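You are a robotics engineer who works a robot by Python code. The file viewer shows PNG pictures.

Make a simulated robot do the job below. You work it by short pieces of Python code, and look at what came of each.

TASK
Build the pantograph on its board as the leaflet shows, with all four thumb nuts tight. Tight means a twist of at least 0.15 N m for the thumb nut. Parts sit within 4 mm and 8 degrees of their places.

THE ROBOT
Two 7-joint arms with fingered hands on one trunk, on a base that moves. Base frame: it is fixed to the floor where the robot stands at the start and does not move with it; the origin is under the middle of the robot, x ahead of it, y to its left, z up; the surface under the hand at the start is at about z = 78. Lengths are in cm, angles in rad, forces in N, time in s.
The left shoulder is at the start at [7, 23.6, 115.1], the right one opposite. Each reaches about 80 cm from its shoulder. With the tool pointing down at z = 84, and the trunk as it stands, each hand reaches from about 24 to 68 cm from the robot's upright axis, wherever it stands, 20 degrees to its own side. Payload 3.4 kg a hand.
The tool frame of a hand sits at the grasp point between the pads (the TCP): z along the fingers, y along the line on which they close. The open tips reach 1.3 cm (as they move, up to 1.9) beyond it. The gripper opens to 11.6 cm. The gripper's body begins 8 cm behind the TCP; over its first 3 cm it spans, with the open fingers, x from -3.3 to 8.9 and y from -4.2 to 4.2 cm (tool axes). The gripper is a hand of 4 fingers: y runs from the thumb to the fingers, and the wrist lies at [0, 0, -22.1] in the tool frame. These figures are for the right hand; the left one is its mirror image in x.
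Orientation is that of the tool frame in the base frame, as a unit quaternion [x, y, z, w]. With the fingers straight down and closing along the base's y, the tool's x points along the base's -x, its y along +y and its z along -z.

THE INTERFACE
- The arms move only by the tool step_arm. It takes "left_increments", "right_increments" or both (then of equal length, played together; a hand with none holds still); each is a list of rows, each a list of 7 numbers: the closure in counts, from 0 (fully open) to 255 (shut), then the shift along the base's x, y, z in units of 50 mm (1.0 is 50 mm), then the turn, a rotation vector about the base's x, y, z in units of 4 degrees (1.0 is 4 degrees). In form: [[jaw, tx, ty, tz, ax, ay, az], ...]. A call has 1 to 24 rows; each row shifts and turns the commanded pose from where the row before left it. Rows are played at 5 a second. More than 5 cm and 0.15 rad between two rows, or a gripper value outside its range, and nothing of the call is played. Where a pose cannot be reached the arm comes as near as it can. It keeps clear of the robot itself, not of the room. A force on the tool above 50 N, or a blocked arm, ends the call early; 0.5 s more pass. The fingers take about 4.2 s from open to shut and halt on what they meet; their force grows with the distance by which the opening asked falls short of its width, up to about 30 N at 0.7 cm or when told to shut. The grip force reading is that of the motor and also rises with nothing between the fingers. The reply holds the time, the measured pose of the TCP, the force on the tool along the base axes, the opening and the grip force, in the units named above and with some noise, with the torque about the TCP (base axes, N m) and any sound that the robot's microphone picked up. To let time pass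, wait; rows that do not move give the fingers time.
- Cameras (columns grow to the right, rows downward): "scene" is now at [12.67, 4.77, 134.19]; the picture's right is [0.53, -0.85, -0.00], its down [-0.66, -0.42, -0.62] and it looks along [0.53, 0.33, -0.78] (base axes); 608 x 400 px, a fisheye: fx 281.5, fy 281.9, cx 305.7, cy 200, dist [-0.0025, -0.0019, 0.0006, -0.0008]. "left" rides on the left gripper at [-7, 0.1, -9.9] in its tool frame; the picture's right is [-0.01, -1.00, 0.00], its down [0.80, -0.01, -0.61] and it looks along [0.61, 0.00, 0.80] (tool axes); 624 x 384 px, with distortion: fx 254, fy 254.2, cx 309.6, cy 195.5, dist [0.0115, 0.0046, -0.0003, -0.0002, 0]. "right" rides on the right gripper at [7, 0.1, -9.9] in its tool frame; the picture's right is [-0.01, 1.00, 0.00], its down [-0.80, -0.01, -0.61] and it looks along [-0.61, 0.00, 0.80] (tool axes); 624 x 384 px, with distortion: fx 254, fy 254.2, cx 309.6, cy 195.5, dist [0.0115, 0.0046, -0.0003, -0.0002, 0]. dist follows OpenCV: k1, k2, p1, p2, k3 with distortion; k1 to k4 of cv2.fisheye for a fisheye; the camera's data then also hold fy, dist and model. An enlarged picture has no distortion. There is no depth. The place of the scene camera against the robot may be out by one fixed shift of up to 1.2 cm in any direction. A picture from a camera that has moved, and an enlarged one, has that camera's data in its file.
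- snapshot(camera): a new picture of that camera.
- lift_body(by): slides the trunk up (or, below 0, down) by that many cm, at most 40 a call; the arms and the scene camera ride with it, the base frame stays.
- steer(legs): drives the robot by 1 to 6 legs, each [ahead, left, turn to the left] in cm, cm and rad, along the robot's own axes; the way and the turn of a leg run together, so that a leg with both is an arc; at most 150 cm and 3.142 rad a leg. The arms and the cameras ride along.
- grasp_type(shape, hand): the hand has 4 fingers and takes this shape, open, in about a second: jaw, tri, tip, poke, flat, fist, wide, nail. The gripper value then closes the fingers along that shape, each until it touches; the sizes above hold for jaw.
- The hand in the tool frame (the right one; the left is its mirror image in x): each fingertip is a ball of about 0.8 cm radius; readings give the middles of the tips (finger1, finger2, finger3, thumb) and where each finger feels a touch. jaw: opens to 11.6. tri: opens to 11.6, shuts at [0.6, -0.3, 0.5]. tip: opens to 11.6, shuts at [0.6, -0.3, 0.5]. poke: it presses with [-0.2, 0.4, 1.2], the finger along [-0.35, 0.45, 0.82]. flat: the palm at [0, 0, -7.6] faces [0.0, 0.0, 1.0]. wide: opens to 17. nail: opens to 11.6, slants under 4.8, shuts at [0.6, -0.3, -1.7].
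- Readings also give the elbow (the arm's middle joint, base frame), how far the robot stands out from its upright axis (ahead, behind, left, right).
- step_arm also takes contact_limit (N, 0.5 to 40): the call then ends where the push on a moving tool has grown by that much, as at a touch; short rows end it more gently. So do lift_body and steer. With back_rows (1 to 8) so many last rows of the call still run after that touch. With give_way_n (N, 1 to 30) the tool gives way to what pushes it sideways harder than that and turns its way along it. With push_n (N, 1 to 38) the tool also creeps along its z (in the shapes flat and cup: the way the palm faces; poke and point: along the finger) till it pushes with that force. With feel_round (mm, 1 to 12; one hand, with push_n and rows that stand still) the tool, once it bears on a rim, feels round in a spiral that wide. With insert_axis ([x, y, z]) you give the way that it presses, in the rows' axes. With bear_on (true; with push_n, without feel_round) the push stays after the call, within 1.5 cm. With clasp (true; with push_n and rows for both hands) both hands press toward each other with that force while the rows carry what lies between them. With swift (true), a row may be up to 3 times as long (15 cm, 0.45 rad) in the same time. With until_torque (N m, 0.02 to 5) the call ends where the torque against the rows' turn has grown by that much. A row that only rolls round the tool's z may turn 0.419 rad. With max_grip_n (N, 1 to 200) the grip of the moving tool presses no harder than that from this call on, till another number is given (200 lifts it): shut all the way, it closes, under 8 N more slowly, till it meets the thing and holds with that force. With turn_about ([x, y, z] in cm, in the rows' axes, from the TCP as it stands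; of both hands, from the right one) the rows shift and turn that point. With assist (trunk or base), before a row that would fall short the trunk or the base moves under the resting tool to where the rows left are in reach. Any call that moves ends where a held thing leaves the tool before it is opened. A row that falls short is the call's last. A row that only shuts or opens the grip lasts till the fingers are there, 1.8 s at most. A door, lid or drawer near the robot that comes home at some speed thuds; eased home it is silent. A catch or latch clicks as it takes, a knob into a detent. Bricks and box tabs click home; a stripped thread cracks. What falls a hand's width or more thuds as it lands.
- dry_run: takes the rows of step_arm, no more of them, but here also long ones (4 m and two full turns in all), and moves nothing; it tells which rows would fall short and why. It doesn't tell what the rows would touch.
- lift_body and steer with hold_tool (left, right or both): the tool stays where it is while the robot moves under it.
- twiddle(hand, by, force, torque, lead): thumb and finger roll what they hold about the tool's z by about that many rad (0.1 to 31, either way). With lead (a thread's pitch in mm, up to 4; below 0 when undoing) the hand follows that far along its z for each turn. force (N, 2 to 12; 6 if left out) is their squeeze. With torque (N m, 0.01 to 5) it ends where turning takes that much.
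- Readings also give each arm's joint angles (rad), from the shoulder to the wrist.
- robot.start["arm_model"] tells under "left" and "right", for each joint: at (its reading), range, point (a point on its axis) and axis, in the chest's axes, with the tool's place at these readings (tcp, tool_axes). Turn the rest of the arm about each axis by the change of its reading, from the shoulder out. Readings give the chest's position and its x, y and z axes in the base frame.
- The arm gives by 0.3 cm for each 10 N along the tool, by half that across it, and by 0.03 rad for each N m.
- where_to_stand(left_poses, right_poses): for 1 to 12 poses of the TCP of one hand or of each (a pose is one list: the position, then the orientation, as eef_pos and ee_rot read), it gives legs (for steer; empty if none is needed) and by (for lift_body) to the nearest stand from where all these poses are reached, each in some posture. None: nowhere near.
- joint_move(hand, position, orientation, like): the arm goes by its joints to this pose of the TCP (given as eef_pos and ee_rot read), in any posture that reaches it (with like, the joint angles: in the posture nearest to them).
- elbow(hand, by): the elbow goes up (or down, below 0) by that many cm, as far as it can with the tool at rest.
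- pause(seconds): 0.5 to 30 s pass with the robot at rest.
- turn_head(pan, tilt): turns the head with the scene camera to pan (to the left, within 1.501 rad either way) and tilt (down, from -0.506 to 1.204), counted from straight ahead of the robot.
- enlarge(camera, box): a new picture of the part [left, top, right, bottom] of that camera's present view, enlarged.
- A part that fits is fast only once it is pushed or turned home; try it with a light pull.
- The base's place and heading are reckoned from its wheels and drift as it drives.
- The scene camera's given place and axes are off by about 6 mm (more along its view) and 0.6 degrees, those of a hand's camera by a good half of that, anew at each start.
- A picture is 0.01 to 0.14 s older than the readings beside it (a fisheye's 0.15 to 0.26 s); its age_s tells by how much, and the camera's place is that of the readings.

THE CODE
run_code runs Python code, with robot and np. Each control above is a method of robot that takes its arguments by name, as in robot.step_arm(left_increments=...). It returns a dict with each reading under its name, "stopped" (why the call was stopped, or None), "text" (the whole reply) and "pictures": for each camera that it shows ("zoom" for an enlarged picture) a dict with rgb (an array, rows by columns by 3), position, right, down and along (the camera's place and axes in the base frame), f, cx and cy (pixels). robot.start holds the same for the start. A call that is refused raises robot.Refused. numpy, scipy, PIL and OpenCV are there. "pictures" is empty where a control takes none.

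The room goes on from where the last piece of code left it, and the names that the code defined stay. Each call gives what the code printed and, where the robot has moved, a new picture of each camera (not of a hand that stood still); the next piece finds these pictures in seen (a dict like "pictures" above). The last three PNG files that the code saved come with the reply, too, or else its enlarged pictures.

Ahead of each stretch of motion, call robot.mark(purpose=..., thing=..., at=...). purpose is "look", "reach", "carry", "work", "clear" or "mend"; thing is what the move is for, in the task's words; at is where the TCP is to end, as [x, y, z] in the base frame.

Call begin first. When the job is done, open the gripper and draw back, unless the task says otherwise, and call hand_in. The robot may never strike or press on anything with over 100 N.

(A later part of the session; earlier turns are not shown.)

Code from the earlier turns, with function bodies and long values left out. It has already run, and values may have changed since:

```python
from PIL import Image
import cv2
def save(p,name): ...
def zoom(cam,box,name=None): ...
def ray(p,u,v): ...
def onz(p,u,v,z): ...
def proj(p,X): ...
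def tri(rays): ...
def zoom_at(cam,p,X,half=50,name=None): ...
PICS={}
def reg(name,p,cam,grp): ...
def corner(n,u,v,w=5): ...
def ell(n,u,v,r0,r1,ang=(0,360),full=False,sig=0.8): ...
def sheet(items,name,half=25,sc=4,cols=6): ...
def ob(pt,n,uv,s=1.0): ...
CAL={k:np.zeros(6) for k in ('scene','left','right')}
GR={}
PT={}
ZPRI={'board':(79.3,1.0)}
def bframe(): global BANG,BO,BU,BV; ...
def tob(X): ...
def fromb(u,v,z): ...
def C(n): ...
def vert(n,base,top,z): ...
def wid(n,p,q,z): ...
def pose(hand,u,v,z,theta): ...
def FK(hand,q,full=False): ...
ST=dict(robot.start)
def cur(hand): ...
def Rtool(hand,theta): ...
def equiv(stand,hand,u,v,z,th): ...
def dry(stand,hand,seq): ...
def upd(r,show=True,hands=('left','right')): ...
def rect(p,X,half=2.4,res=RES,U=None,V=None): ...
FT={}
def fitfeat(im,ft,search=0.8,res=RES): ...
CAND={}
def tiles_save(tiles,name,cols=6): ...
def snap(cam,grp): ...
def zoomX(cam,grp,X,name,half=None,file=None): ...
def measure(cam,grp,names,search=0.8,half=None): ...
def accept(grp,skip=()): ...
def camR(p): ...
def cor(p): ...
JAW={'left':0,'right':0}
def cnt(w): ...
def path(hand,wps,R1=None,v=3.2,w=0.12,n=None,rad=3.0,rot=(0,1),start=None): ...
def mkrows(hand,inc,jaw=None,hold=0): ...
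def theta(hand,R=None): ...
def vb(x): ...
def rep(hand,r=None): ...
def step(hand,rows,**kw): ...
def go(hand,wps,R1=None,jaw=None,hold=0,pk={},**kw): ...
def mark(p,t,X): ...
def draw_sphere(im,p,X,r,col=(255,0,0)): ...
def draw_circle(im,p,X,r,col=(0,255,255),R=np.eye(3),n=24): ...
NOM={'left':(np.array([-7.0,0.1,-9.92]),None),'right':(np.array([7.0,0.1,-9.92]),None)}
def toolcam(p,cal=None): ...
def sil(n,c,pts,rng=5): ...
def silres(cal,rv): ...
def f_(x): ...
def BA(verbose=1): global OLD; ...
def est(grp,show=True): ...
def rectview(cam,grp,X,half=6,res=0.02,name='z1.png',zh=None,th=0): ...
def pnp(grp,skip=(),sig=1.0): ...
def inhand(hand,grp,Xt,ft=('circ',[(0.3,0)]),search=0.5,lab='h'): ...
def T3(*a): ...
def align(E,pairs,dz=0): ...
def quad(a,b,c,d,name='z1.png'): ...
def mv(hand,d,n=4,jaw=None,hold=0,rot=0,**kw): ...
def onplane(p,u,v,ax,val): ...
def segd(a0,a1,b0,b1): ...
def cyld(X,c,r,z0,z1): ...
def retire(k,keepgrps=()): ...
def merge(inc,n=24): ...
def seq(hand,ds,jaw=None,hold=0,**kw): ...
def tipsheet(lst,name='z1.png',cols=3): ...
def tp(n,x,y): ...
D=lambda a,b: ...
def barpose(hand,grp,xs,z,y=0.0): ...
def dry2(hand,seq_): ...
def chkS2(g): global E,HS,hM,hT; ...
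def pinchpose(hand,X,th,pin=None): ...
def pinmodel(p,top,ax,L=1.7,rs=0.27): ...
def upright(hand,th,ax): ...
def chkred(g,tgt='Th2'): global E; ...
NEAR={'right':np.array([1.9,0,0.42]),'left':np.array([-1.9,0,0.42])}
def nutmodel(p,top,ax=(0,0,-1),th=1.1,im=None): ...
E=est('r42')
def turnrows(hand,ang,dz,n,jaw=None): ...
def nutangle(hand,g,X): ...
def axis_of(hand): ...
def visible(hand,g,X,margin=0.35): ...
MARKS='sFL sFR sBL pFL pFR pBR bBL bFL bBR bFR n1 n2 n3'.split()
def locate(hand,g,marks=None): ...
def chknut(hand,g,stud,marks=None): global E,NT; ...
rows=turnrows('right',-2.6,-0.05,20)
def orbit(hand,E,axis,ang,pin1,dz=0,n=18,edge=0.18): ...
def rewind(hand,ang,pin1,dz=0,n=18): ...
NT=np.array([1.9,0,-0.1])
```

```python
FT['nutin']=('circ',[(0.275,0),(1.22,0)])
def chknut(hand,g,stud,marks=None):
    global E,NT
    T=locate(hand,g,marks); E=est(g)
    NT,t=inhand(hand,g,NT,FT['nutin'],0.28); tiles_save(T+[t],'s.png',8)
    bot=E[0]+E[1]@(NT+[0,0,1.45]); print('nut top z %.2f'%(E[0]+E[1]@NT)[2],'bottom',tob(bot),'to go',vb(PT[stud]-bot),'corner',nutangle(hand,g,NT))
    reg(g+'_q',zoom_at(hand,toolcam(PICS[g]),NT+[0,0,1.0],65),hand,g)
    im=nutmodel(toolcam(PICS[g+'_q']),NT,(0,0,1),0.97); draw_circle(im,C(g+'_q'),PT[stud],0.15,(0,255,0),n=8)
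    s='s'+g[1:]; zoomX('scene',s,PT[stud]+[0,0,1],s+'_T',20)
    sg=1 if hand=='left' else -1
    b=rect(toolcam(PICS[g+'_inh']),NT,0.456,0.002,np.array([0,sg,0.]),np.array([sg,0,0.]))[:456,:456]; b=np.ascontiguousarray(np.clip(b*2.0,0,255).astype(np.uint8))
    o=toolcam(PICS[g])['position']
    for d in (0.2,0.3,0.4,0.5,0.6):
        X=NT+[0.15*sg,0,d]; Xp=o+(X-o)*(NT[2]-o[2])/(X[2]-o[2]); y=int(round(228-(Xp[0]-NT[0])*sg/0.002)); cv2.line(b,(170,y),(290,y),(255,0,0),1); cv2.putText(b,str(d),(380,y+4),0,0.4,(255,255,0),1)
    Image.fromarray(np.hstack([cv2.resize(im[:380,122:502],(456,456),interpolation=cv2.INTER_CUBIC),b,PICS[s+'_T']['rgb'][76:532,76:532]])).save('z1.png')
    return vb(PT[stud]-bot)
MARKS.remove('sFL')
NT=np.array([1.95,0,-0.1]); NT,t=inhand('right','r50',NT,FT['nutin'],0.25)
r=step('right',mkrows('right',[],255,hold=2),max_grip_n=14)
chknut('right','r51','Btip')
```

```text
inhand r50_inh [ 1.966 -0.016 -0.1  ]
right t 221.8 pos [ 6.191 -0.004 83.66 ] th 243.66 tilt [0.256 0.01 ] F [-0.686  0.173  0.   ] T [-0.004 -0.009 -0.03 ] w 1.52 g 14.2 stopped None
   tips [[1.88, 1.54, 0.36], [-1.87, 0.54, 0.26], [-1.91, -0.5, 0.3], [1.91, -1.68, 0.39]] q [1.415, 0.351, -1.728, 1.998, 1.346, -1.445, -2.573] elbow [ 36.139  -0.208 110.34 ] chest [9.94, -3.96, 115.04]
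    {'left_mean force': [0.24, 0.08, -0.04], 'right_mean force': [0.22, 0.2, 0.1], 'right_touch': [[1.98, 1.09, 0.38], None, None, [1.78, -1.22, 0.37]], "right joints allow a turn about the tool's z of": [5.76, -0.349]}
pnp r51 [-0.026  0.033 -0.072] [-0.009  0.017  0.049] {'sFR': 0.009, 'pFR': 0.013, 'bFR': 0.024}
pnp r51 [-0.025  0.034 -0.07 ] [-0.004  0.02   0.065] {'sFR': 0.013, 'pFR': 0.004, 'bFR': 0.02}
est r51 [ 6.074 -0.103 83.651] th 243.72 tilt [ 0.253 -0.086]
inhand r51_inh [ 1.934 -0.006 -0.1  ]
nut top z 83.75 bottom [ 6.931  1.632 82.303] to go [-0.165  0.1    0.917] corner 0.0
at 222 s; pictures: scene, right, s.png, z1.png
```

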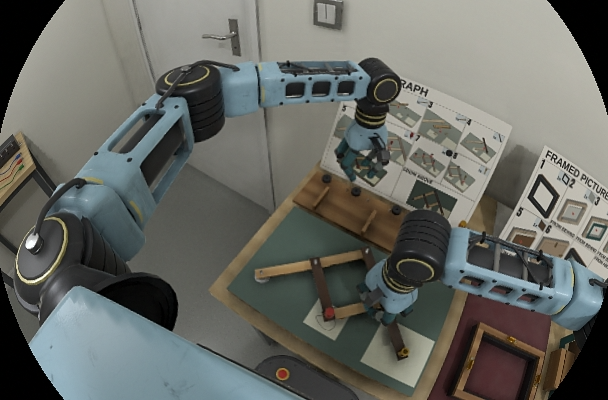

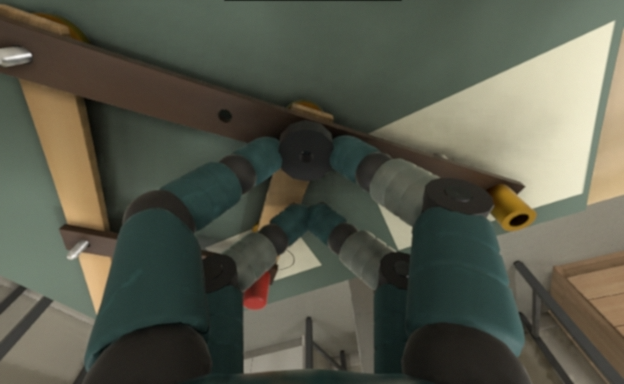

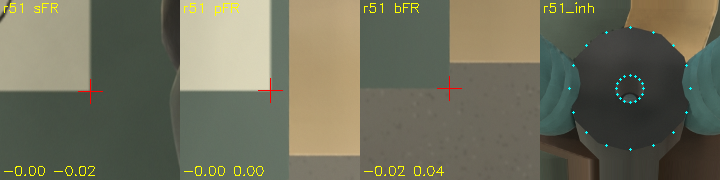

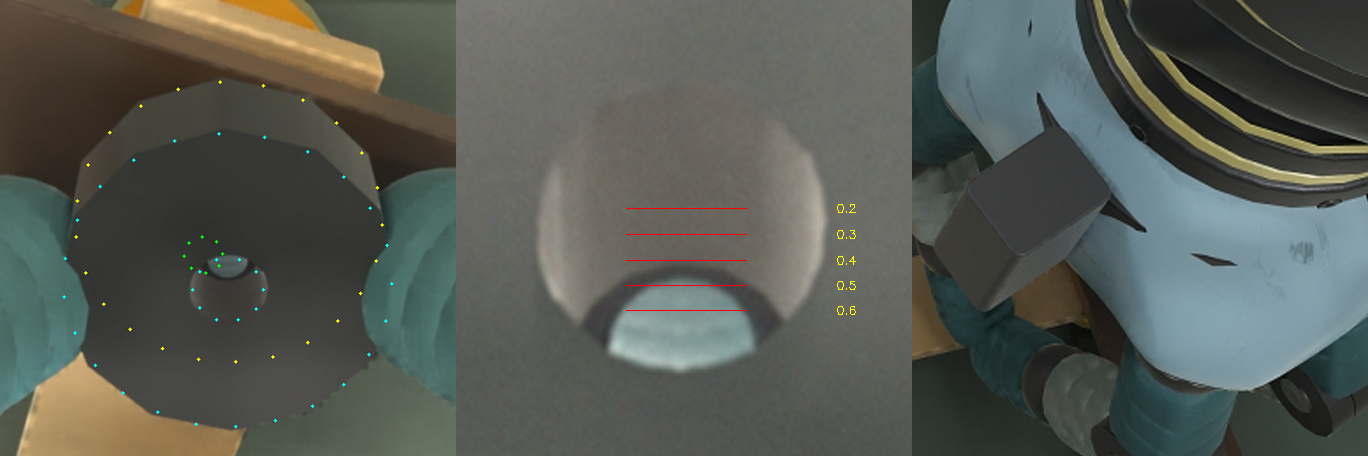

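```python
CAND.clear()
def nuttorque(hand):
    P,R=cur(hand); rr=R@(NT+[0,0,0.5]); F=np.array(ST[hand+'_wrist_force']); return ST[hand+'_torque'][2]-np.cross(rr/100,F)[2]
def stroke(hand,ang,drift=(0,0),tq=0.2,pitch=0.08):
    parts=int(np.ceil(abs(ang)/2.95))
    for i in range(parts):
        n=int(np.ceil(abs(ang)/parts/0.148/0.875)); rows=turnrows(hand,ang/parts,pitch*ang/parts/2/np.pi,n)
        d=(drift[0]*BU+drift[1]*BV)/5/n/parts
        for k in range(n): rows[k][1:3]=[float(d[0]),float(d[1])]
        r=step(hand,rows,turn_about=axis_of(hand),until_torque=tq); print('   torque about nut %.3f'%nuttorque(hand))
        if r['stopped']: break
    return r
r=stroke('right',-5.6,(-0.07,0.1))
chknut('right','r52','Btip')
```

```text
right t 226.6 pos [ 7.073  3.59  83.8  ] th 83.41 tilt [ 0.025 -0.361] F [0.15  2.208 1.   ] T [-0.003  0.045  0.   ] w 1.51 g 14.1 stopped None
   tips [[1.88, 1.54, 0.36], [-1.87, 0.54, 0.26], [-1.91, -0.5, 0.3], [1.8, -1.64, 0.3]] q [1.23, 0.391, -1.529, 1.901, 1.248, -1.588, 0.052] elbow [ 37.279  -1.303 106.12 ] chest [9.97, -3.96, 115.06]
    {'right_touch': [[1.88, 1.03, 0.43], None, None, [1.75, -1.24, 0.42]], "right joints allow a turn about the tool's z of": [3.142, -2.967]}
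   torque about nut 0.002
right t 231.5 pos [ 7.256 -0.15  83.71 ] th 282.69 tilt [0. 0.] F [ 0.702 -0.396 -0.4  ] T [-0.045 -0.057  0.   ] w 1.43 g 13.6 stopped None
   tips [[1.88, 1.54, 0.36], [-1.87, 0.54, 0.26], [-1.91, -0.5, 0.3], [1.9, -1.84, 0.41]] q [0.876, 0.361, -1.26, 2.037, 0.988, -1.861, 2.836] elbow [36.7   -5.054 98.95 ] chest [9.93, -4.01, 115.19]
    {'right_touch': [[1.83, 1.11, 0.39], None, None, [1.69, -1.19, 0.36]], "right joints allow a turn about the tool's z of": [0.175, -5.934]}
   torque about nut 0.012
pnp r52 [-0.061 -0.057 -0.123] [ 0.025 -0.035 -0.006] {'sBL': 0.014, 'pFL': 0.006}
pnp r52 [-0.065 -0.057 -0.125] [ 0.023 -0.036 -0.003] {'sBL': 0.014, 'pFL': 0.005}
est r52 [ 7.324 -0.085 83.85 ] th 282.80 tilt [-0.016  0.04 ]
inhand r52_inh [ 1.968 -0.034 -0.1  ]
nut top z 83.95 bottom [ 6.854  1.827 82.502] to go [-0.089 -0.095  0.718] corner 29.0
at 232 s; pictures: scene, right, s.png, z1.png
```

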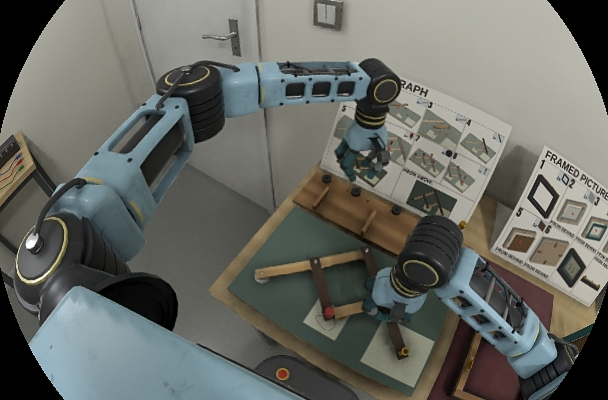

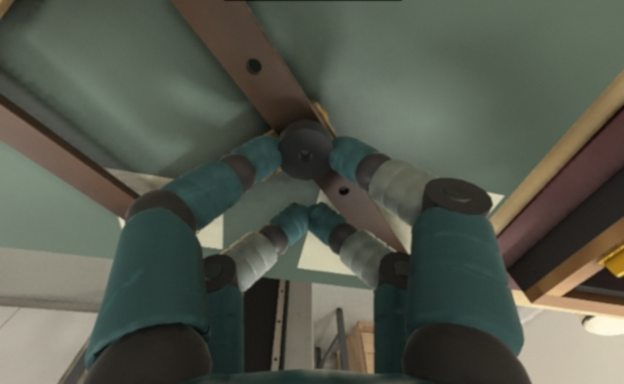

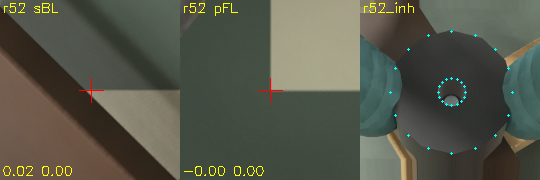

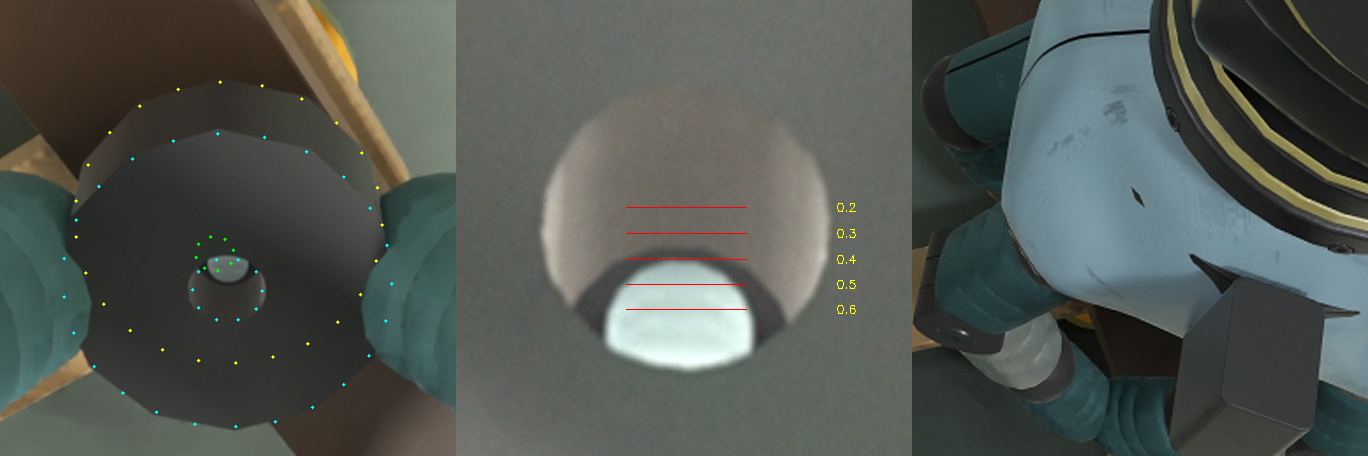

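```python
CAND.clear()
def rewind(hand,ang,pin1,dz=0,n=18):
    axis=E[0]+E[1]@NT
    return step(hand,mkrows(hand,[],cnt(3.7),hold=1)+mkrows(hand,orbit(hand,E,axis,ang,pin1,dz,n)),swift=True)
GN=[52]
def ng(hand): GN[0]+=1; return hand[0]+str(GN[0])
def regrip(hand,force=14,zt=None):
    global NT
    X=NEAR[hand].copy(); X[2]=NT[2] if zt is None else zt
    NT,t=inhand(hand,ng(hand),X,FT['nutin'],0.35)
    off=NT-NEAR[hand]; off[2]=0
    if np.linalg.norm(off)>0.12:
        d=vb(cur(hand)[1]@off); r=seq(hand,[(d[0],d[1],0)],jaw=[JAW[hand],255],hold=2,max_grip_n=force); NT=NT-off
    else: r=step(hand,mkrows(hand,[],255,hold=2),max_grip_n=force)
    NT,t=inhand(hand,ng(hand),NT,FT['nutin'],0.25)
    assert r[hand+'_touch'][0] is not None and r[hand+'_touch'][3] is not None
rewind('right',5.6,NEAR['right'],dz=-0.03)
regrip('right',16)
r=stroke('right',-5.6,pitch=0.16)
chknut('right',ng('right'),'Btip')
```

```text
right t 236.7 pos [ 6.179  0.152 83.65 ] th 243.43 tilt [0.304 0.114] F [-0.332  0.244 -0.7  ] T [0.021 0.024 0.   ] w 3.67 g 0.1 stopped None
   tips [[1.92, 2.58, 0.5], [-1.84, 2.59, 0.51], [-1.94, -2.55, 0.42], [1.87, -2.56, 0.55]] q [1.424, 0.346, -1.738, 1.99, 1.351, -1.435, -2.569] elbow [ 35.848   0.268 110.99 ] chest [9.94, -3.99, 115.2]
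    {"right joints allow a turn about the tool's z of": [5.76, -0.349]}
inhand r53_inh [ 1.97   0.066 -0.1  ]
right t 239.0 pos [ 6.189  0.148 83.66 ] th 243.43 tilt [0.152 0.057] F [-0.795  0.434  0.   ] T [0.03 0.02 0.  ] w 1.35 g 16.0 stopped None
   tips [[1.93, 1.83, 0.41], [-1.89, 0.42, 0.37], [-1.95, -0.6, 0.43], [1.93, -1.61, 0.4]] q [1.424, 0.346, -1.738, 1.99, 1.351, -1.436, -2.569] elbow [ 35.848   0.268 110.99 ] chest [9.94, -3.98, 115.2]
    {'left_mean force': [0.07, -0.05, 0.0], 'right_mean force': [0.06, 0.04, 0.07], 'right_touch': [[1.89, 1.26, 0.4], None, None, [1.77, -1.03, 0.44]], "right joints allow a turn about the tool's z of": [5.76, -0.349]}
inhand r54_inh [ 1.888  0.122 -0.1  ]
right t 243.9 pos [ 7.264  3.555 83.73 ] th 82.96 tilt [-0.169 -0.193] F [-1.796  0.629  0.   ] T [-0.018  0.061 -0.01 ] w 1.34 g 16.1 stopped None
   tips [[1.93, 1.83, 0.41], [-1.89, 0.42, 0.37], [-1.95, -0.6, 0.43], [1.72, -1.66, 0.37]] q [1.23, 0.403, -1.531, 1.915, 1.244, -1.583, 0.061] elbow [ 37.548  -1.305 106.18 ] chest [10.0, -4.01, 115.11]
    {'right_touch': [[1.94, 1.25, 0.38], None, None, [1.79, -1.11, 0.33]], "right joints allow a turn about the tool's z of": [3.142, -2.967]}
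   torque about nut 0.026
right t 248.9 pos [ 7.336 -0.139 83.73 ] th 282.37 tilt [0.124 0.104] F [-0.365  0.69  -0.2  ] T [-0.029  0.034  0.01 ] w 1.33 g 16.1 stopped None
   tips [[1.93, 1.71, 0.4], [-1.89, 0.42, 0.37], [-1.95, -0.6, 0.43], [1.91, -1.64, 0.42]] q [0.892, 0.363, -1.276, 2.037, 0.995, -1.85, 2.855] elbow [36.535 -5.008 99.15 ] chest [10.01, -4.05, 115.16]
    {'right_touch': [[1.85, 1.22, 0.4], None, None, [1.88, -1.06, 0.31]], "right joints allow a turn about the tool's z of": [0.175, -5.934]}
   torque about nut 0.005
pnp r55 [-0.116  0.022 -0.067] [-0.007 -0.044 -0.002] {'sBL': 0.007, 'pFL': 0.002}
pnp r55 [-0.114  0.021 -0.06 ] [-0.008 -0.043  0.001] {'sBL': 0.006, 'pFL': 0.003}
est r55 [ 7.233 -0.18  83.69 ] th 282.43 tilt [0.12  0.194]
inhand r55_inh [ 1.886  0.072 -0.1  ]
nut top z 83.80 bottom [ 6.9    1.682 82.346] to go [-0.134  0.05   0.874] corner 14.0
at 249 s; pictures: scene, s.png, z1.png
```

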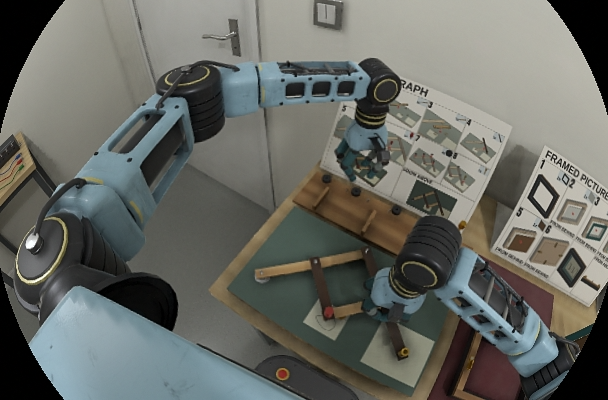

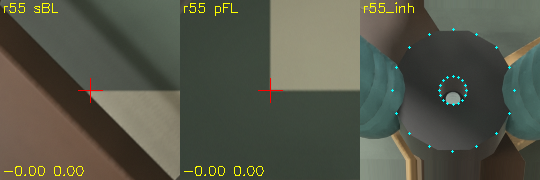

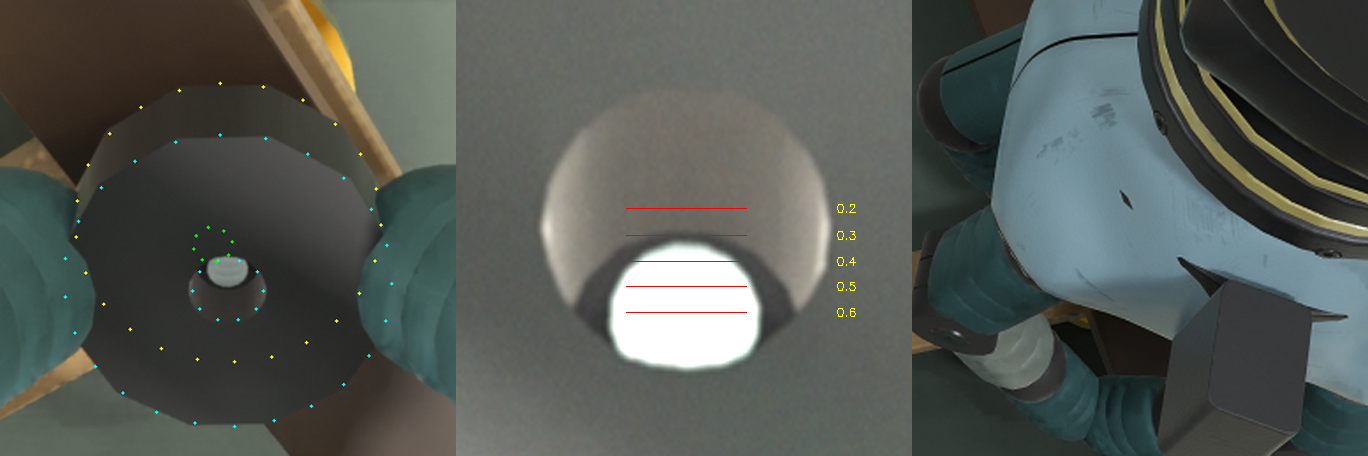

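```python
CAND.clear()
def setz(hand,z):
    global NT
    o=NOM[hand][0]+NOM[hand][1]@CAL[hand][:3]; NT=o+(NT-o)*(z-o[2])/(NT[2]-o[2])
setz('right',0.1)
rewind('right',5.6,NEAR['right'],dz=-0.15)
regrip('right',20,0.0)
r=stroke('right',-5.6,pitch=0.1,tq=0.15)
chknut('right',ng('right'),'Btip')
```

```text
right t 254.2 pos [ 6.163 -0.177 83.57 ] th 243.31 tilt [0.256 0.009] F [ 0.005  0.538 -0.1  ] T [ 0.011 -0.026  0.   ] w 3.82 g 0.1 stopped None
   tips [[1.94, 2.72, 0.45], [-1.97, 2.64, 0.43], [-1.96, -2.58, 0.42], [1.87, -2.72, 0.48]] q [1.429, 0.346, -1.747, 1.998, 1.351, -1.429, -2.56] elbow [ 36.204   0.317 110.91 ] chest [9.93, -4.08, 115.21]
    {"right joints allow a turn about the tool's z of": [5.76, -0.349]}
inhand r56_inh [ 2.072 -0.088  0.   ]
right t 257.0 pos [ 6.218  0.061 83.66 ] th 243.31 tilt [0.256 0.009] F [-1.127  0.679  0.4  ] T [-0.035 -0.007 -0.01 ] w 1.66 g 20.4 stopped None
   tips [[1.9, 1.66, 0.28], [-1.87, 0.7, 0.36], [-1.85, -0.24, 0.31], [1.88, -1.59, 0.26]] q [1.429, 0.346, -1.745, 1.993, 1.353, -1.429, -2.566] elbow [ 36.172   0.135 110.8  ] chest [9.93, -4.06, 115.21]
    {'left_mean force': [-0.06, 0.11, 0.05], 'right_mean force': [-0.16, 0.76, -0.27], 'right_touch': [[1.89, 1.14, 0.38], None, None, [1.73, -1.06, 0.32]], "right joints allow a turn about the tool's z of": [5.76, -0.349]}
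inhand r57_inh [1.83  0.052 0.   ]
right t 262.1 pos [ 7.122  3.527 83.65 ] th 82.49 tilt [-0.31  -0.273] F [-1.678  3.284  1.9  ] T [-0.005  0.067  0.   ] w 1.58 g 20.0 stopped None
   tips [[1.9, 1.66, 0.28], [-1.87, 0.7, 0.36], [-1.85, -0.24, 0.31], [1.77, -1.59, 0.34]] q [1.232, 0.401, -1.536, 1.913, 1.244, -1.576, 0.07] elbow [ 37.654  -1.284 106.43 ] chest [9.96, -3.96, 115.12]
    {'right_touch': [[1.91, 1.13, 0.38], None, None, [1.64, -1.15, 0.33]], "right joints allow a turn about the tool's z of": [3.142, -3.142]}
   torque about nut 0.040
right t 266.1 pos [ 8.587  0.698 83.66 ] th 326.64 tilt [0.219 0.068] F [1.685 1.47  1.3  ] T [ 0.028 -0.011  0.06 ] w 1.46 g 19.6 stopped stopped in row 16 (right hand): the torque grew by the amount asked; the commanded pose is now the measured one
   tips [[1.9, 1.66, 0.28], [-1.87, 0.7, 0.36], [-1.85, -0.24, 0.31], [1.8, -1.6, 0.42]] q [0.993, 0.429, -1.353, 2.042, 1.079, -1.763, 2.096] elbow [ 38.472  -3.977 101.09 ] chest [10.07, -3.99, 115.2]
    {'right_touch': [[1.82, 1.19, 0.23], None, None, [1.88, -1.07, 0.39]], "right joints allow a turn about the tool's z of": [1.047, -5.236], 'stopped in row 16 (right hand)': 'the torque grew by the amount asked; the commanded pose is now the measured one'}
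   torque about nut 0.100
pnp r58 [-0.057 -0.049 -0.037] [-0.076 -0.025  0.103] {'sFR': 0.039, 'pFR': 0.183, 'bBR': 0.01, 'bFR': 0.024}
pnp r58 [-0.059 -0.042 -0.025] [-0.071 -0.023  0.111] {'sFR': 0.041, 'pFR': 0.142, 'bBR': 0.012, 'bFR': 0.018}
est r58 [ 8.474  0.501 83.557] th 326.51 tilt [0.148 0.039]
inhand r58_inh [1.888 0.08  0.   ]
nut top z 83.55 bottom [ 6.947  1.611 82.104] to go [-0.181  0.121  1.116] corner 18.0
at 266 s; pictures: scene, right, s.png, z1.png
```

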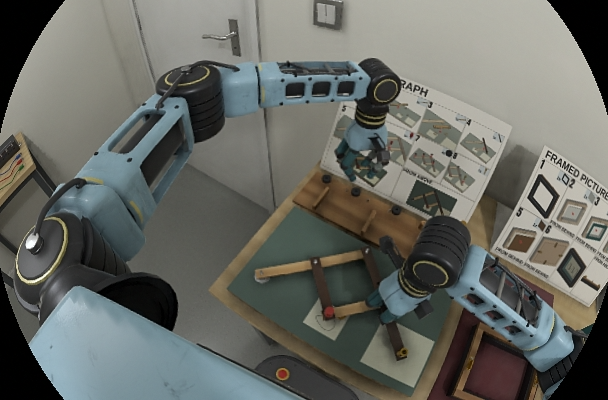

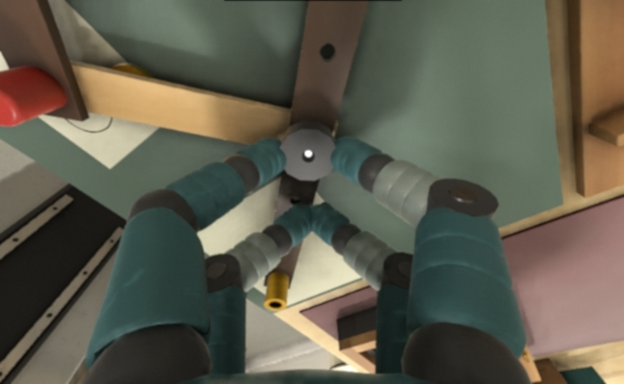

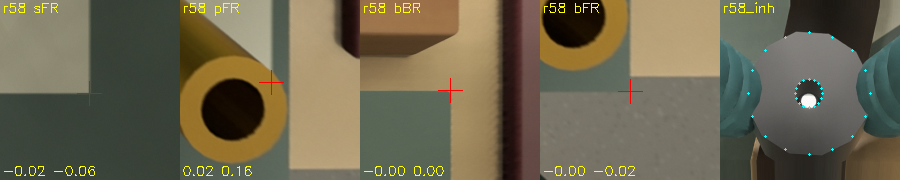

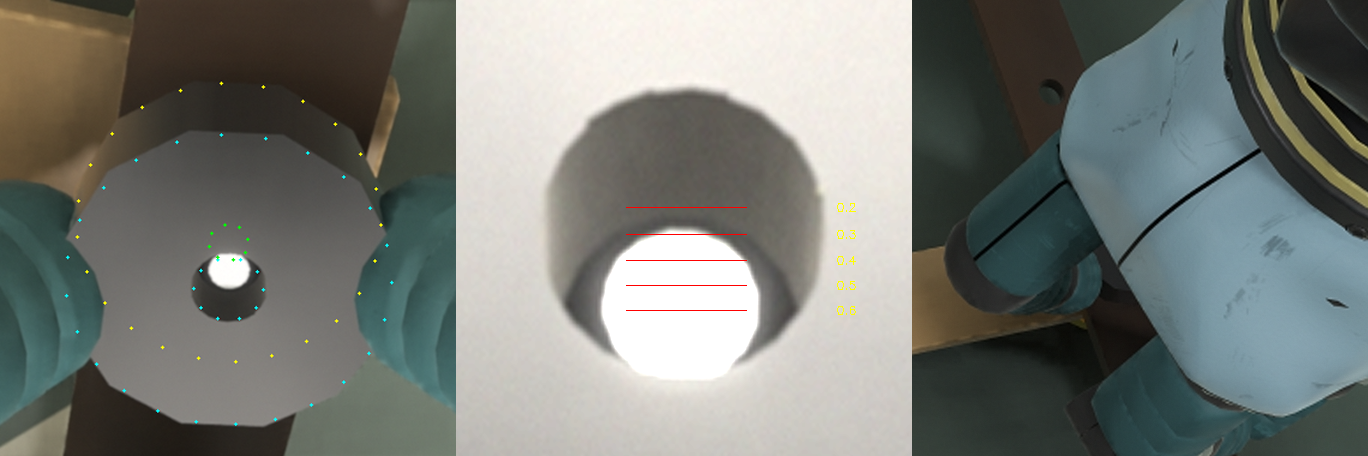

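```python
CAND.clear()
def nip(hand,ang=-0.2,n=5,tq=0.15,force=26):
    inc=np.tile([0,0,0,0,0,np.degrees(ang)/4/n],(n,1))
    r=step(hand,mkrows(hand,inc,hold=2),turn_about=axis_of(hand),until_torque=tq,max_grip_n=force); print('   torque about nut %.3f'%nuttorque(hand))
    global NT
    g=ng(hand); NT,t=inhand(hand,g,NT,FT['nutin'],0.25); print('   corner',nutangle(hand,g,NT)); Image.fromarray(t).save('s.png')
    return r
r=nip('right')
```

```text
right t 269.1 pos [ 8.377  0.265 83.63 ] th 315.65 tilt [0. 0.] F [ 0.657  0.811 -0.1  ] T [-0.017 -0.015  0.24 ] w 1.45 g 25.7 stopped None
   tips [[1.9, 1.66, 0.28], [-1.96, 0.63, 0.32], [-1.85, -0.24, 0.31], [1.91, -1.57, 0.37]] q [0.962, 0.415, -1.328, 2.042, 1.058, -1.787, 2.281] elbow [ 37.849  -4.337 100.7  ] chest [10.05, -4.0, 115.2]
    {'left_mean force': [0.0, 0.18, 0.13], 'right_mean force': [0.83, -0.6, -0.14], 'right_touch': [[1.82, 1.22, 0.32], None, None, [1.88, -1.07, 0.36]], "right joints allow a turn about the tool's z of": [0.873, -5.411]}
   torque about nut 0.260
inhand r59_inh [1.9   0.082 0.   ]
   corner 18.0
at 269 s; pictures: scene, right, s.png
```

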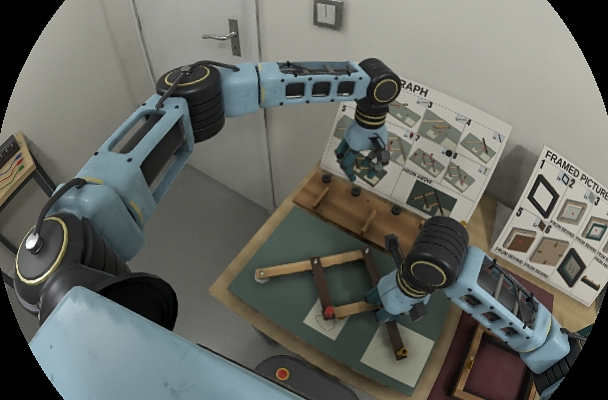

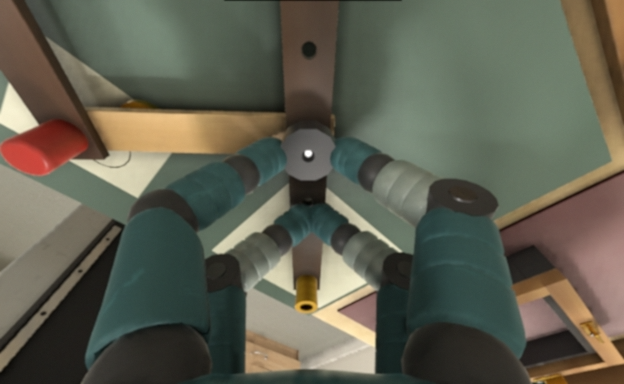

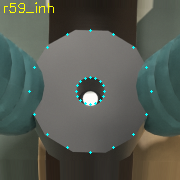

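```python
mark('clear','thumb nut',cur('right')[0]+[0,0,4])
step('right',mkrows('right',[],cnt(3.3),hold=1)+mkrows('right',path('right',[cur('right')[0]+[0,0,4]],n=3)))
P,R=pinchpose('left',PT['n2']-[0,0,0.42],180,NEAR['left'])
mark('reach','thumb nut',P)
L=path('left',[P+[0,0,5],P+[0,0,2.2]],R,n=23,start=est('l30'),rot=(0,0.7))
R_=path('right',[fromb(22,12,94)],Rtool('right',100),n=23)
print(np.abs(R_).max(0),R_[:,5].sum()*4)
r=upd(robot.step_arm(left_increments=mkrows('left',L,cnt(3.3)),right_increments=mkrows('right',R_)),False); rep('left',r); rep('right')
g=ng('left'); T=locate('left',g); E=est(g); print('nut in tool',E[1].T@(PT['n2']-E[0]))
s='s'+g[1:]; PT['nB']=fromb(6.9,1.65,83.5); FT['nB']=FT['nutin']; ZPRI['nB']=(83.5,0.05)
T+=measure('scene',s,['bFL','sFL','pFL','pFR','n3','Q','redT','nB'],0.3); tiles_save(T,'s.png',7); pnp(s,['Q','redT','nB'])
tipsheet([('scene',s,'Atip'),('scene',s,'Mtip'),('left',g,'Mtip')],'z2.png')
```

```text
right t 271.2 pos [ 8.245  0.417 87.43 ] th 315.24 tilt [-0.023  0.112] F [-0.799 -0.104  0.1  ] T [-0.015  0.017 -0.01 ] w 3.32 g 0.0 stopped None
   tips [[1.92, 2.35, 0.32], [-1.98, 2.39, 0.4], [-1.83, -2.45, 0.42], [1.95, -2.52, 0.51]] q [1.138, 0.424, -1.367, 2.079, 1.229, -1.772, 2.367] elbow [ 38.177  -2.353 104.82 ] chest [10.03, -3.98, 115.15]
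    {"right joints allow a turn about the tool's z of": [0.698, -5.411]}
est l30 [-10.798  23.355  89.115] th 134.55 tilt [0.101 0.114]
[0.18  0.094 0.074 0.002 0.001 2.042] 144.7585076419604
left t 277.3 pos [-12.388  24.827  82.46 ] th 180.10 tilt [-0.158 -0.382] F [-0.631  0.043  0.6  ] T [-0.048  0.041 -0.01 ] w 3.34 g 0.0 stopped None
   tips [[-1.91, 2.54, 0.48], [1.9, 2.34, 0.5], [1.97, -2.43, 0.47], [-1.78, -2.47, 0.43]] q [1.4, 0.463, -1.625, 1.079, 1.496, -1.389, 0.621] elbow [-27.454  -1.352 110.89 ] chest [10.05, -4.09, 115.23]
    {"left joints allow a turn about the tool's z of": [3.491, -2.269], "right joints allow a turn about the tool's z of": [3.665, -2.269]}
right t 277.3 pos [21.804 11.821 94.12 ] th 99.72 tilt [-0.127 -0.101] F [ 0.13   0.055 -0.5  ] T [ 0.008  0.019 -0.01 ] w 3.32 g 0.1 stopped None
   tips [[1.92, 2.35, 0.32], [-1.98, 2.39, 0.4], [-1.83, -2.45, 0.42], [1.95, -2.52, 0.51]] q [1.365, 0.787, -1.292, 1.89, 1.471, -1.738, -0.661] elbow [ 47.04   -5.096 111.67 ] chest [10.05, -4.09, 115.23]
pnp l60 [ 0.009 -0.115 -0.036] [ 0.021  0.003 -0.001] {'n1': 0.003, 'n2': 0.011}
pnp l60 [ 0.003 -0.114 -0.039] [ 0.02   0.003 -0.003] {'n1': 0.004, 'n2': 0.011}
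est l60 [-12.387  24.779  82.564] th 179.96 tilt [-0.089 -0.385]
nut in tool [-1.774  0.028  2.298]
pnp s60 [ 0.022 -0.013  0.017] [-0.016 -0.015  0.004] {'bFL': 0.015, 'sFL': 0.008, 'pFL': 0.018, 'pFR': 0.01, 'n3': 0.01}
at 277 s; pictures: scene, right, left, s.png, z2.png
```

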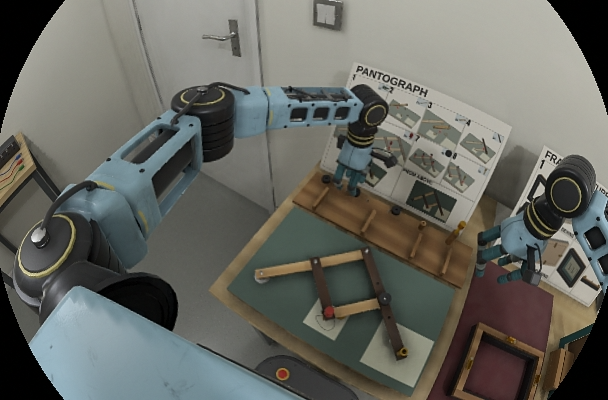

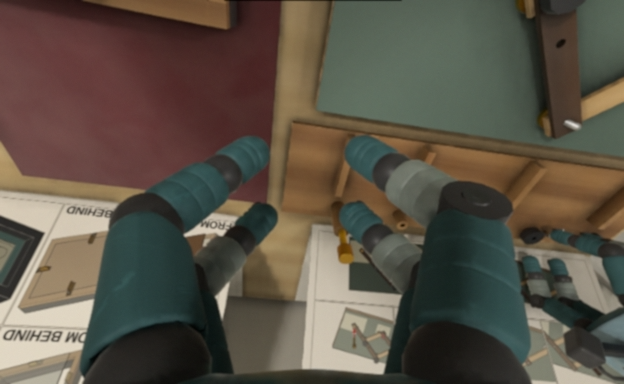

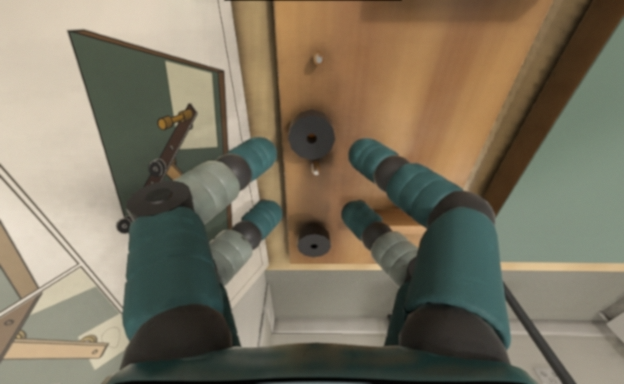

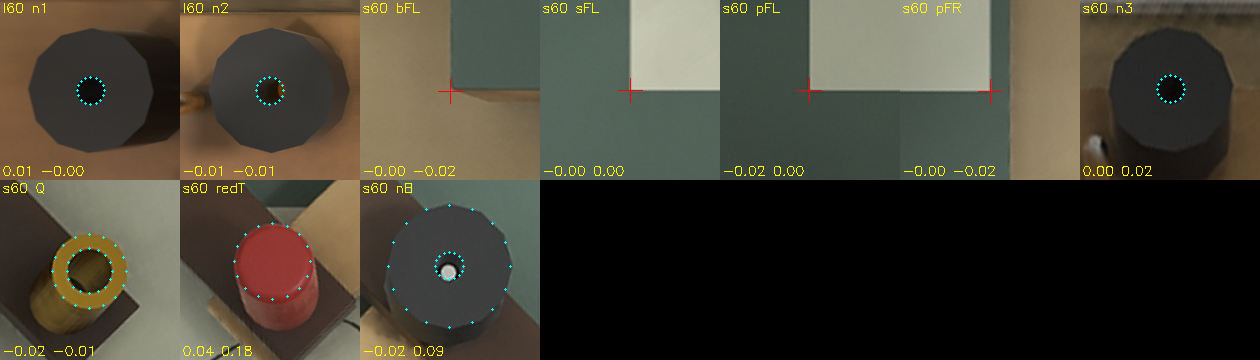

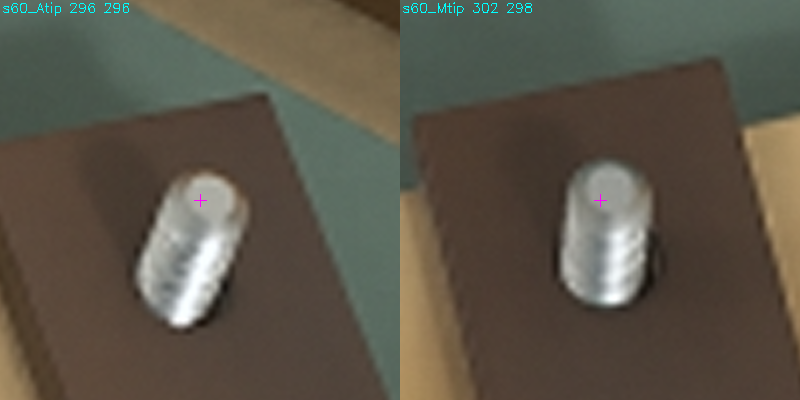

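```python
CAND.clear()
PT['Atip']=onz(C(s+'_Atip'),*tp(s+'_Atip',208,196),83.26); PT['Mtip']=onz(C(s+'_Mtip'),*tp(s+'_Mtip',608,189),83.26); print(tob(PT['Atip']),tob(PT['Mtip']))
P,R=pinchpose('left',PT['n2']-[0,0,0.42],180,NEAR['left'])
r=go('left',[P],R,pk=dict(start=E,n=6),contact_limit=2.5)
g=ng('left'); T=locate('left',g); E=est(g); X=E[1].T@(PT['n2']-E[0]); print('nut in tool',X); tiles_save(T,'s.png')
```

```text
[-0.915  9.601 83.26 ] [-8.719  1.848 83.26 ]
left t 278.9 pos [-12.413  24.793  80.07 ] th 179.85 tilt [0.127 0.223] F [ 0.13   0.055 -1.   ] T [ 0.005 -0.013  0.01 ] w 3.34 g 0.1 stopped None
   tips [[-1.91, 2.54, 0.48], [1.9, 2.34, 0.5], [1.97, -2.43, 0.47], [-1.78, -2.47, 0.43]] q [1.358, 0.454, -1.628, 1.056, 1.471, -1.34, 0.614] elbow [-26.794  -1.483 109.5  ] chest [10.05, -4.09, 115.23]
    {"left joints allow a turn about the tool's z of": [3.491, -2.443]}
pnp l61 [ 0.028 -0.035 -0.135] [-0.019  0.01  -0.003] {'n1': 0.019, 'n2': 0.022}
pnp l61 [ 0.026 -0.036 -0.134] [-0.018  0.012 -0.006] {'n1': 0.019, 'n2': 0.022}
est l61 [-12.488  24.779  80.169] th 179.96 tilt [-0.035  0.314]
nut in tool [-1.871  0.014 -0.095]
at 279 s; pictures: scene, left, s.png
```

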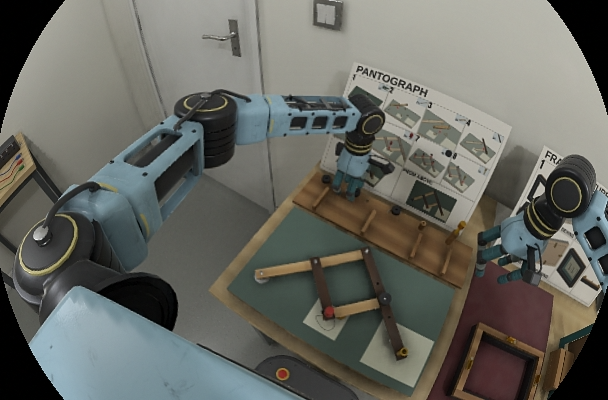

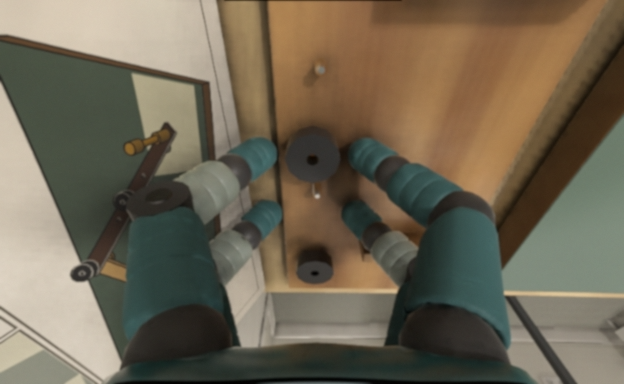

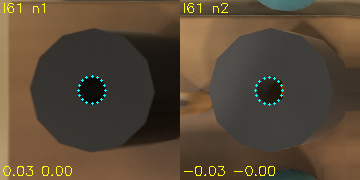

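```python
CAND.clear(); MARKS.remove('n2')
r=step('left',mkrows('left',[],255,hold=2),max_grip_n=7)
NT,t=inhand('left',ng('left'),X,FT['nutin'],0.3)
assert r['left_touch'][0] is not None and r['left_touch'][3] is not None and r['left_touch'][1] is None and r['left_touch'][2] is None
R=Rtool('left',262); P=PT['Mtip']+[0,0,1.45+0.5]-R@NT
mark('carry','thumb nut',P-[0,0,1.4])
r=go('left',[E[0]+[0,0,4.5],fromb(-11.5,17,86.8),np.r_[P[:2],86.8],P],R,pk=dict(start=E,v=2.2,w=0.11,rad=1.5,rot=(0.3,0.93)))
g=ng('left'); d=chknut('left',g,'Mtip')
```

```text
left t 281.1 pos [-12.424  24.766  80.06 ] th 179.85 tilt [0.127 0.223] F [ 0.467  0.349 -0.6  ] T [ 0.043  0.026 -0.06 ] w 1.59 g 7.2 stopped None
   tips [[-1.91, 1.76, 0.38], [1.87, 0.56, 0.39], [1.89, -0.64, 0.4], [-2.0, -1.85, 0.42]] q [1.356, 0.454, -1.628, 1.058, 1.471, -1.339, 0.614] elbow [-26.989  -1.457 109.57 ] chest [10.04, -4.1, 115.22]
    {'left_mean force': [0.01, 0.06, 0.26], 'left_touch': [[-1.8, 1.31, 0.36], None, None, [-1.89, -1.21, 0.38]], 'right_mean force': [0.12, 0.01, -0.07], "left joints allow a turn about the tool's z of": [3.491, -2.443]}
inhand l62_inh [-1.807  0.032 -0.095]
left t 286.3 pos [-8.961 -0.019 85.37 ] th 262.15 tilt [ 0.162 -0.281] F [0.  0.  0.3] T [-0.005  0.013 -0.03 ] w 1.59 g 6.9 stopped None
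   tips [[-1.91, 1.76, 0.38], [1.87, 0.56, 0.39], [1.89, -0.64, 0.4], [-2.0, -1.85, 0.42]] q [1.388, 0.937, -1.674, 2.307, 1.323, -1.459, 2.819] elbow [-37.991  -8.635 111.6  ] chest [9.97, -4.11, 115.24]
    {'left_touch': [[-1.88, 1.3, 0.45], None, None, [-1.84, -1.27, 0.41]], "left joints allow a turn about the tool's z of": [5.76, -0.175]}
pnp l63 [-0.009 -0.015  0.01 ] [ 0.007 -0.008 -0.005] {'pFL': 0.002}
pnp l63 [-0.009 -0.014  0.01 ] [ 0.007 -0.007 -0.005] {'pFL': 0.002}
est l63 [-9.003 -0.017 85.28 ] th 262.23 tilt [ 0.021 -0.305]
inhand l63_inh [-1.805  0.034 -0.095]
nut top z 85.37 bottom [-8.792  1.769 83.916] to go [ 0.073  0.08  -0.656] corner 0.0
at 286 s; pictures: scene, left, s.png, z1.png
```

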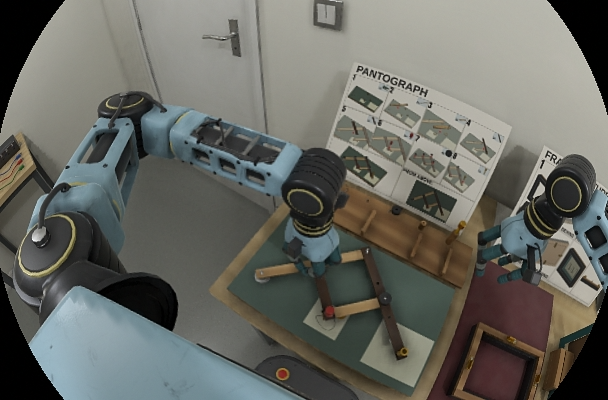

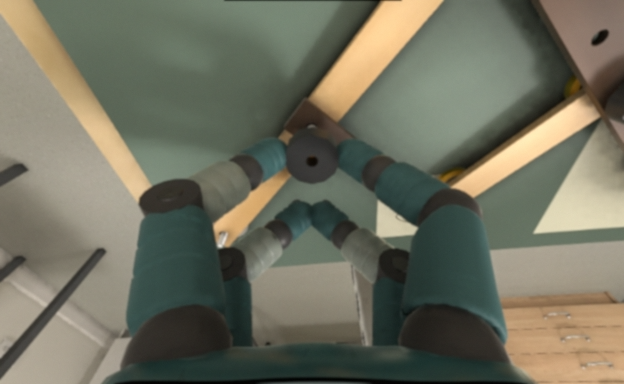

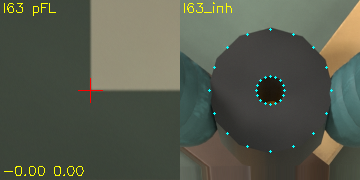

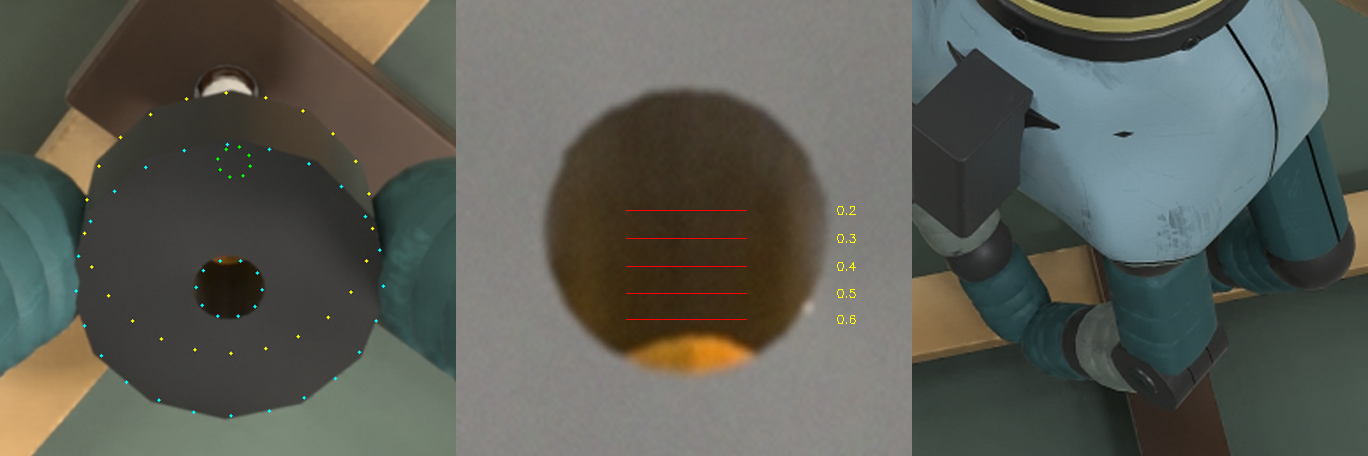

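```python
def dq(x,y): return (122+(x+0.5)/1.2-0.5,(y+0.5)/1.2-0.5)
def studbase(hand,g,x,y,zbar=82.11):
    sg=1 if hand=='left' else -1
    X=onz(C(g+'_q'),*dq(x,y),zbar)+E[1]@np.array([0.245*sg,0,0]); bot=E[0]+E[1]@(NT+[0,0,1.45]); print('stud base',tob(X),'to go',vb(X-bot)); return vb(X-bot)
studbase('left',g,227,75)
T=measure('left',g,['sBL','pFL','sFL','bFL'],0.15); tiles_save(T,'s.png')
tipsheet([('left',g,'Ptip')],'z2.png')
```

```text
stud base [-8.762  1.957 82.111] to go [ 0.029  0.188 -1.804]
at 286 s; pictures: s.png, z2.png
```

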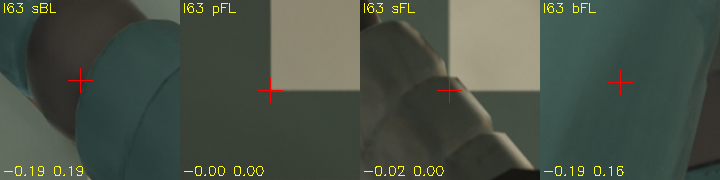

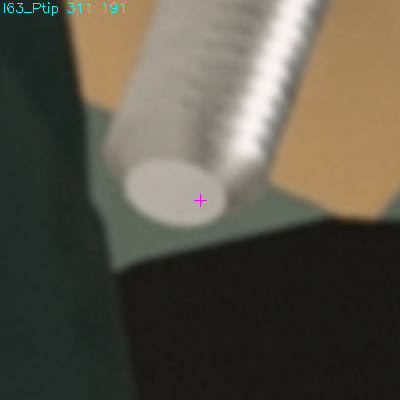

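```python
CAND[(g,'Ptip')]=('Ptip',g+'_Ptip',*tp(g+'_Ptip',175,193),2); pnp(g,['sBL','bFL']); E=est(g)
bot=E[0]+E[1]@(NT+[0,0,1.45]); print('to go',vb(PT['Mtip']-bot))
im=rect(C(g+'_q'),PT['Mtip']*[1,1,0]+[0,0,82.11],1.8,0.005); cv2.circle(im,(360,360),60,(0,255,0),1); cv2.circle(im,(360,360),49,(255,0,0),1)
im2=rect(C('s60_Mtip'),PT['Mtip']*[1,1,0]+[0,0,82.11],1.8,0.005); cv2.circle(im2,(360,360),60,(0,255,0),1); cv2.circle(im2,(360,360),49,(255,0,0),1)
Image.fromarray(np.hstack([im,im2])).save('z1.png')
```

```text
pnp l63 [0.029 0.005 0.067] [ 0.009  0.006 -0.033] {'pFL': 0.002, 'sFL': 0.013, 'Ptip': 0.015}
est l63 [-8.969 -0.072 85.247] th 262.26 tilt [ 0.015 -0.302]
to go [ 0.041  0.134 -0.622]
at 286 s; pictures: z1.png
```

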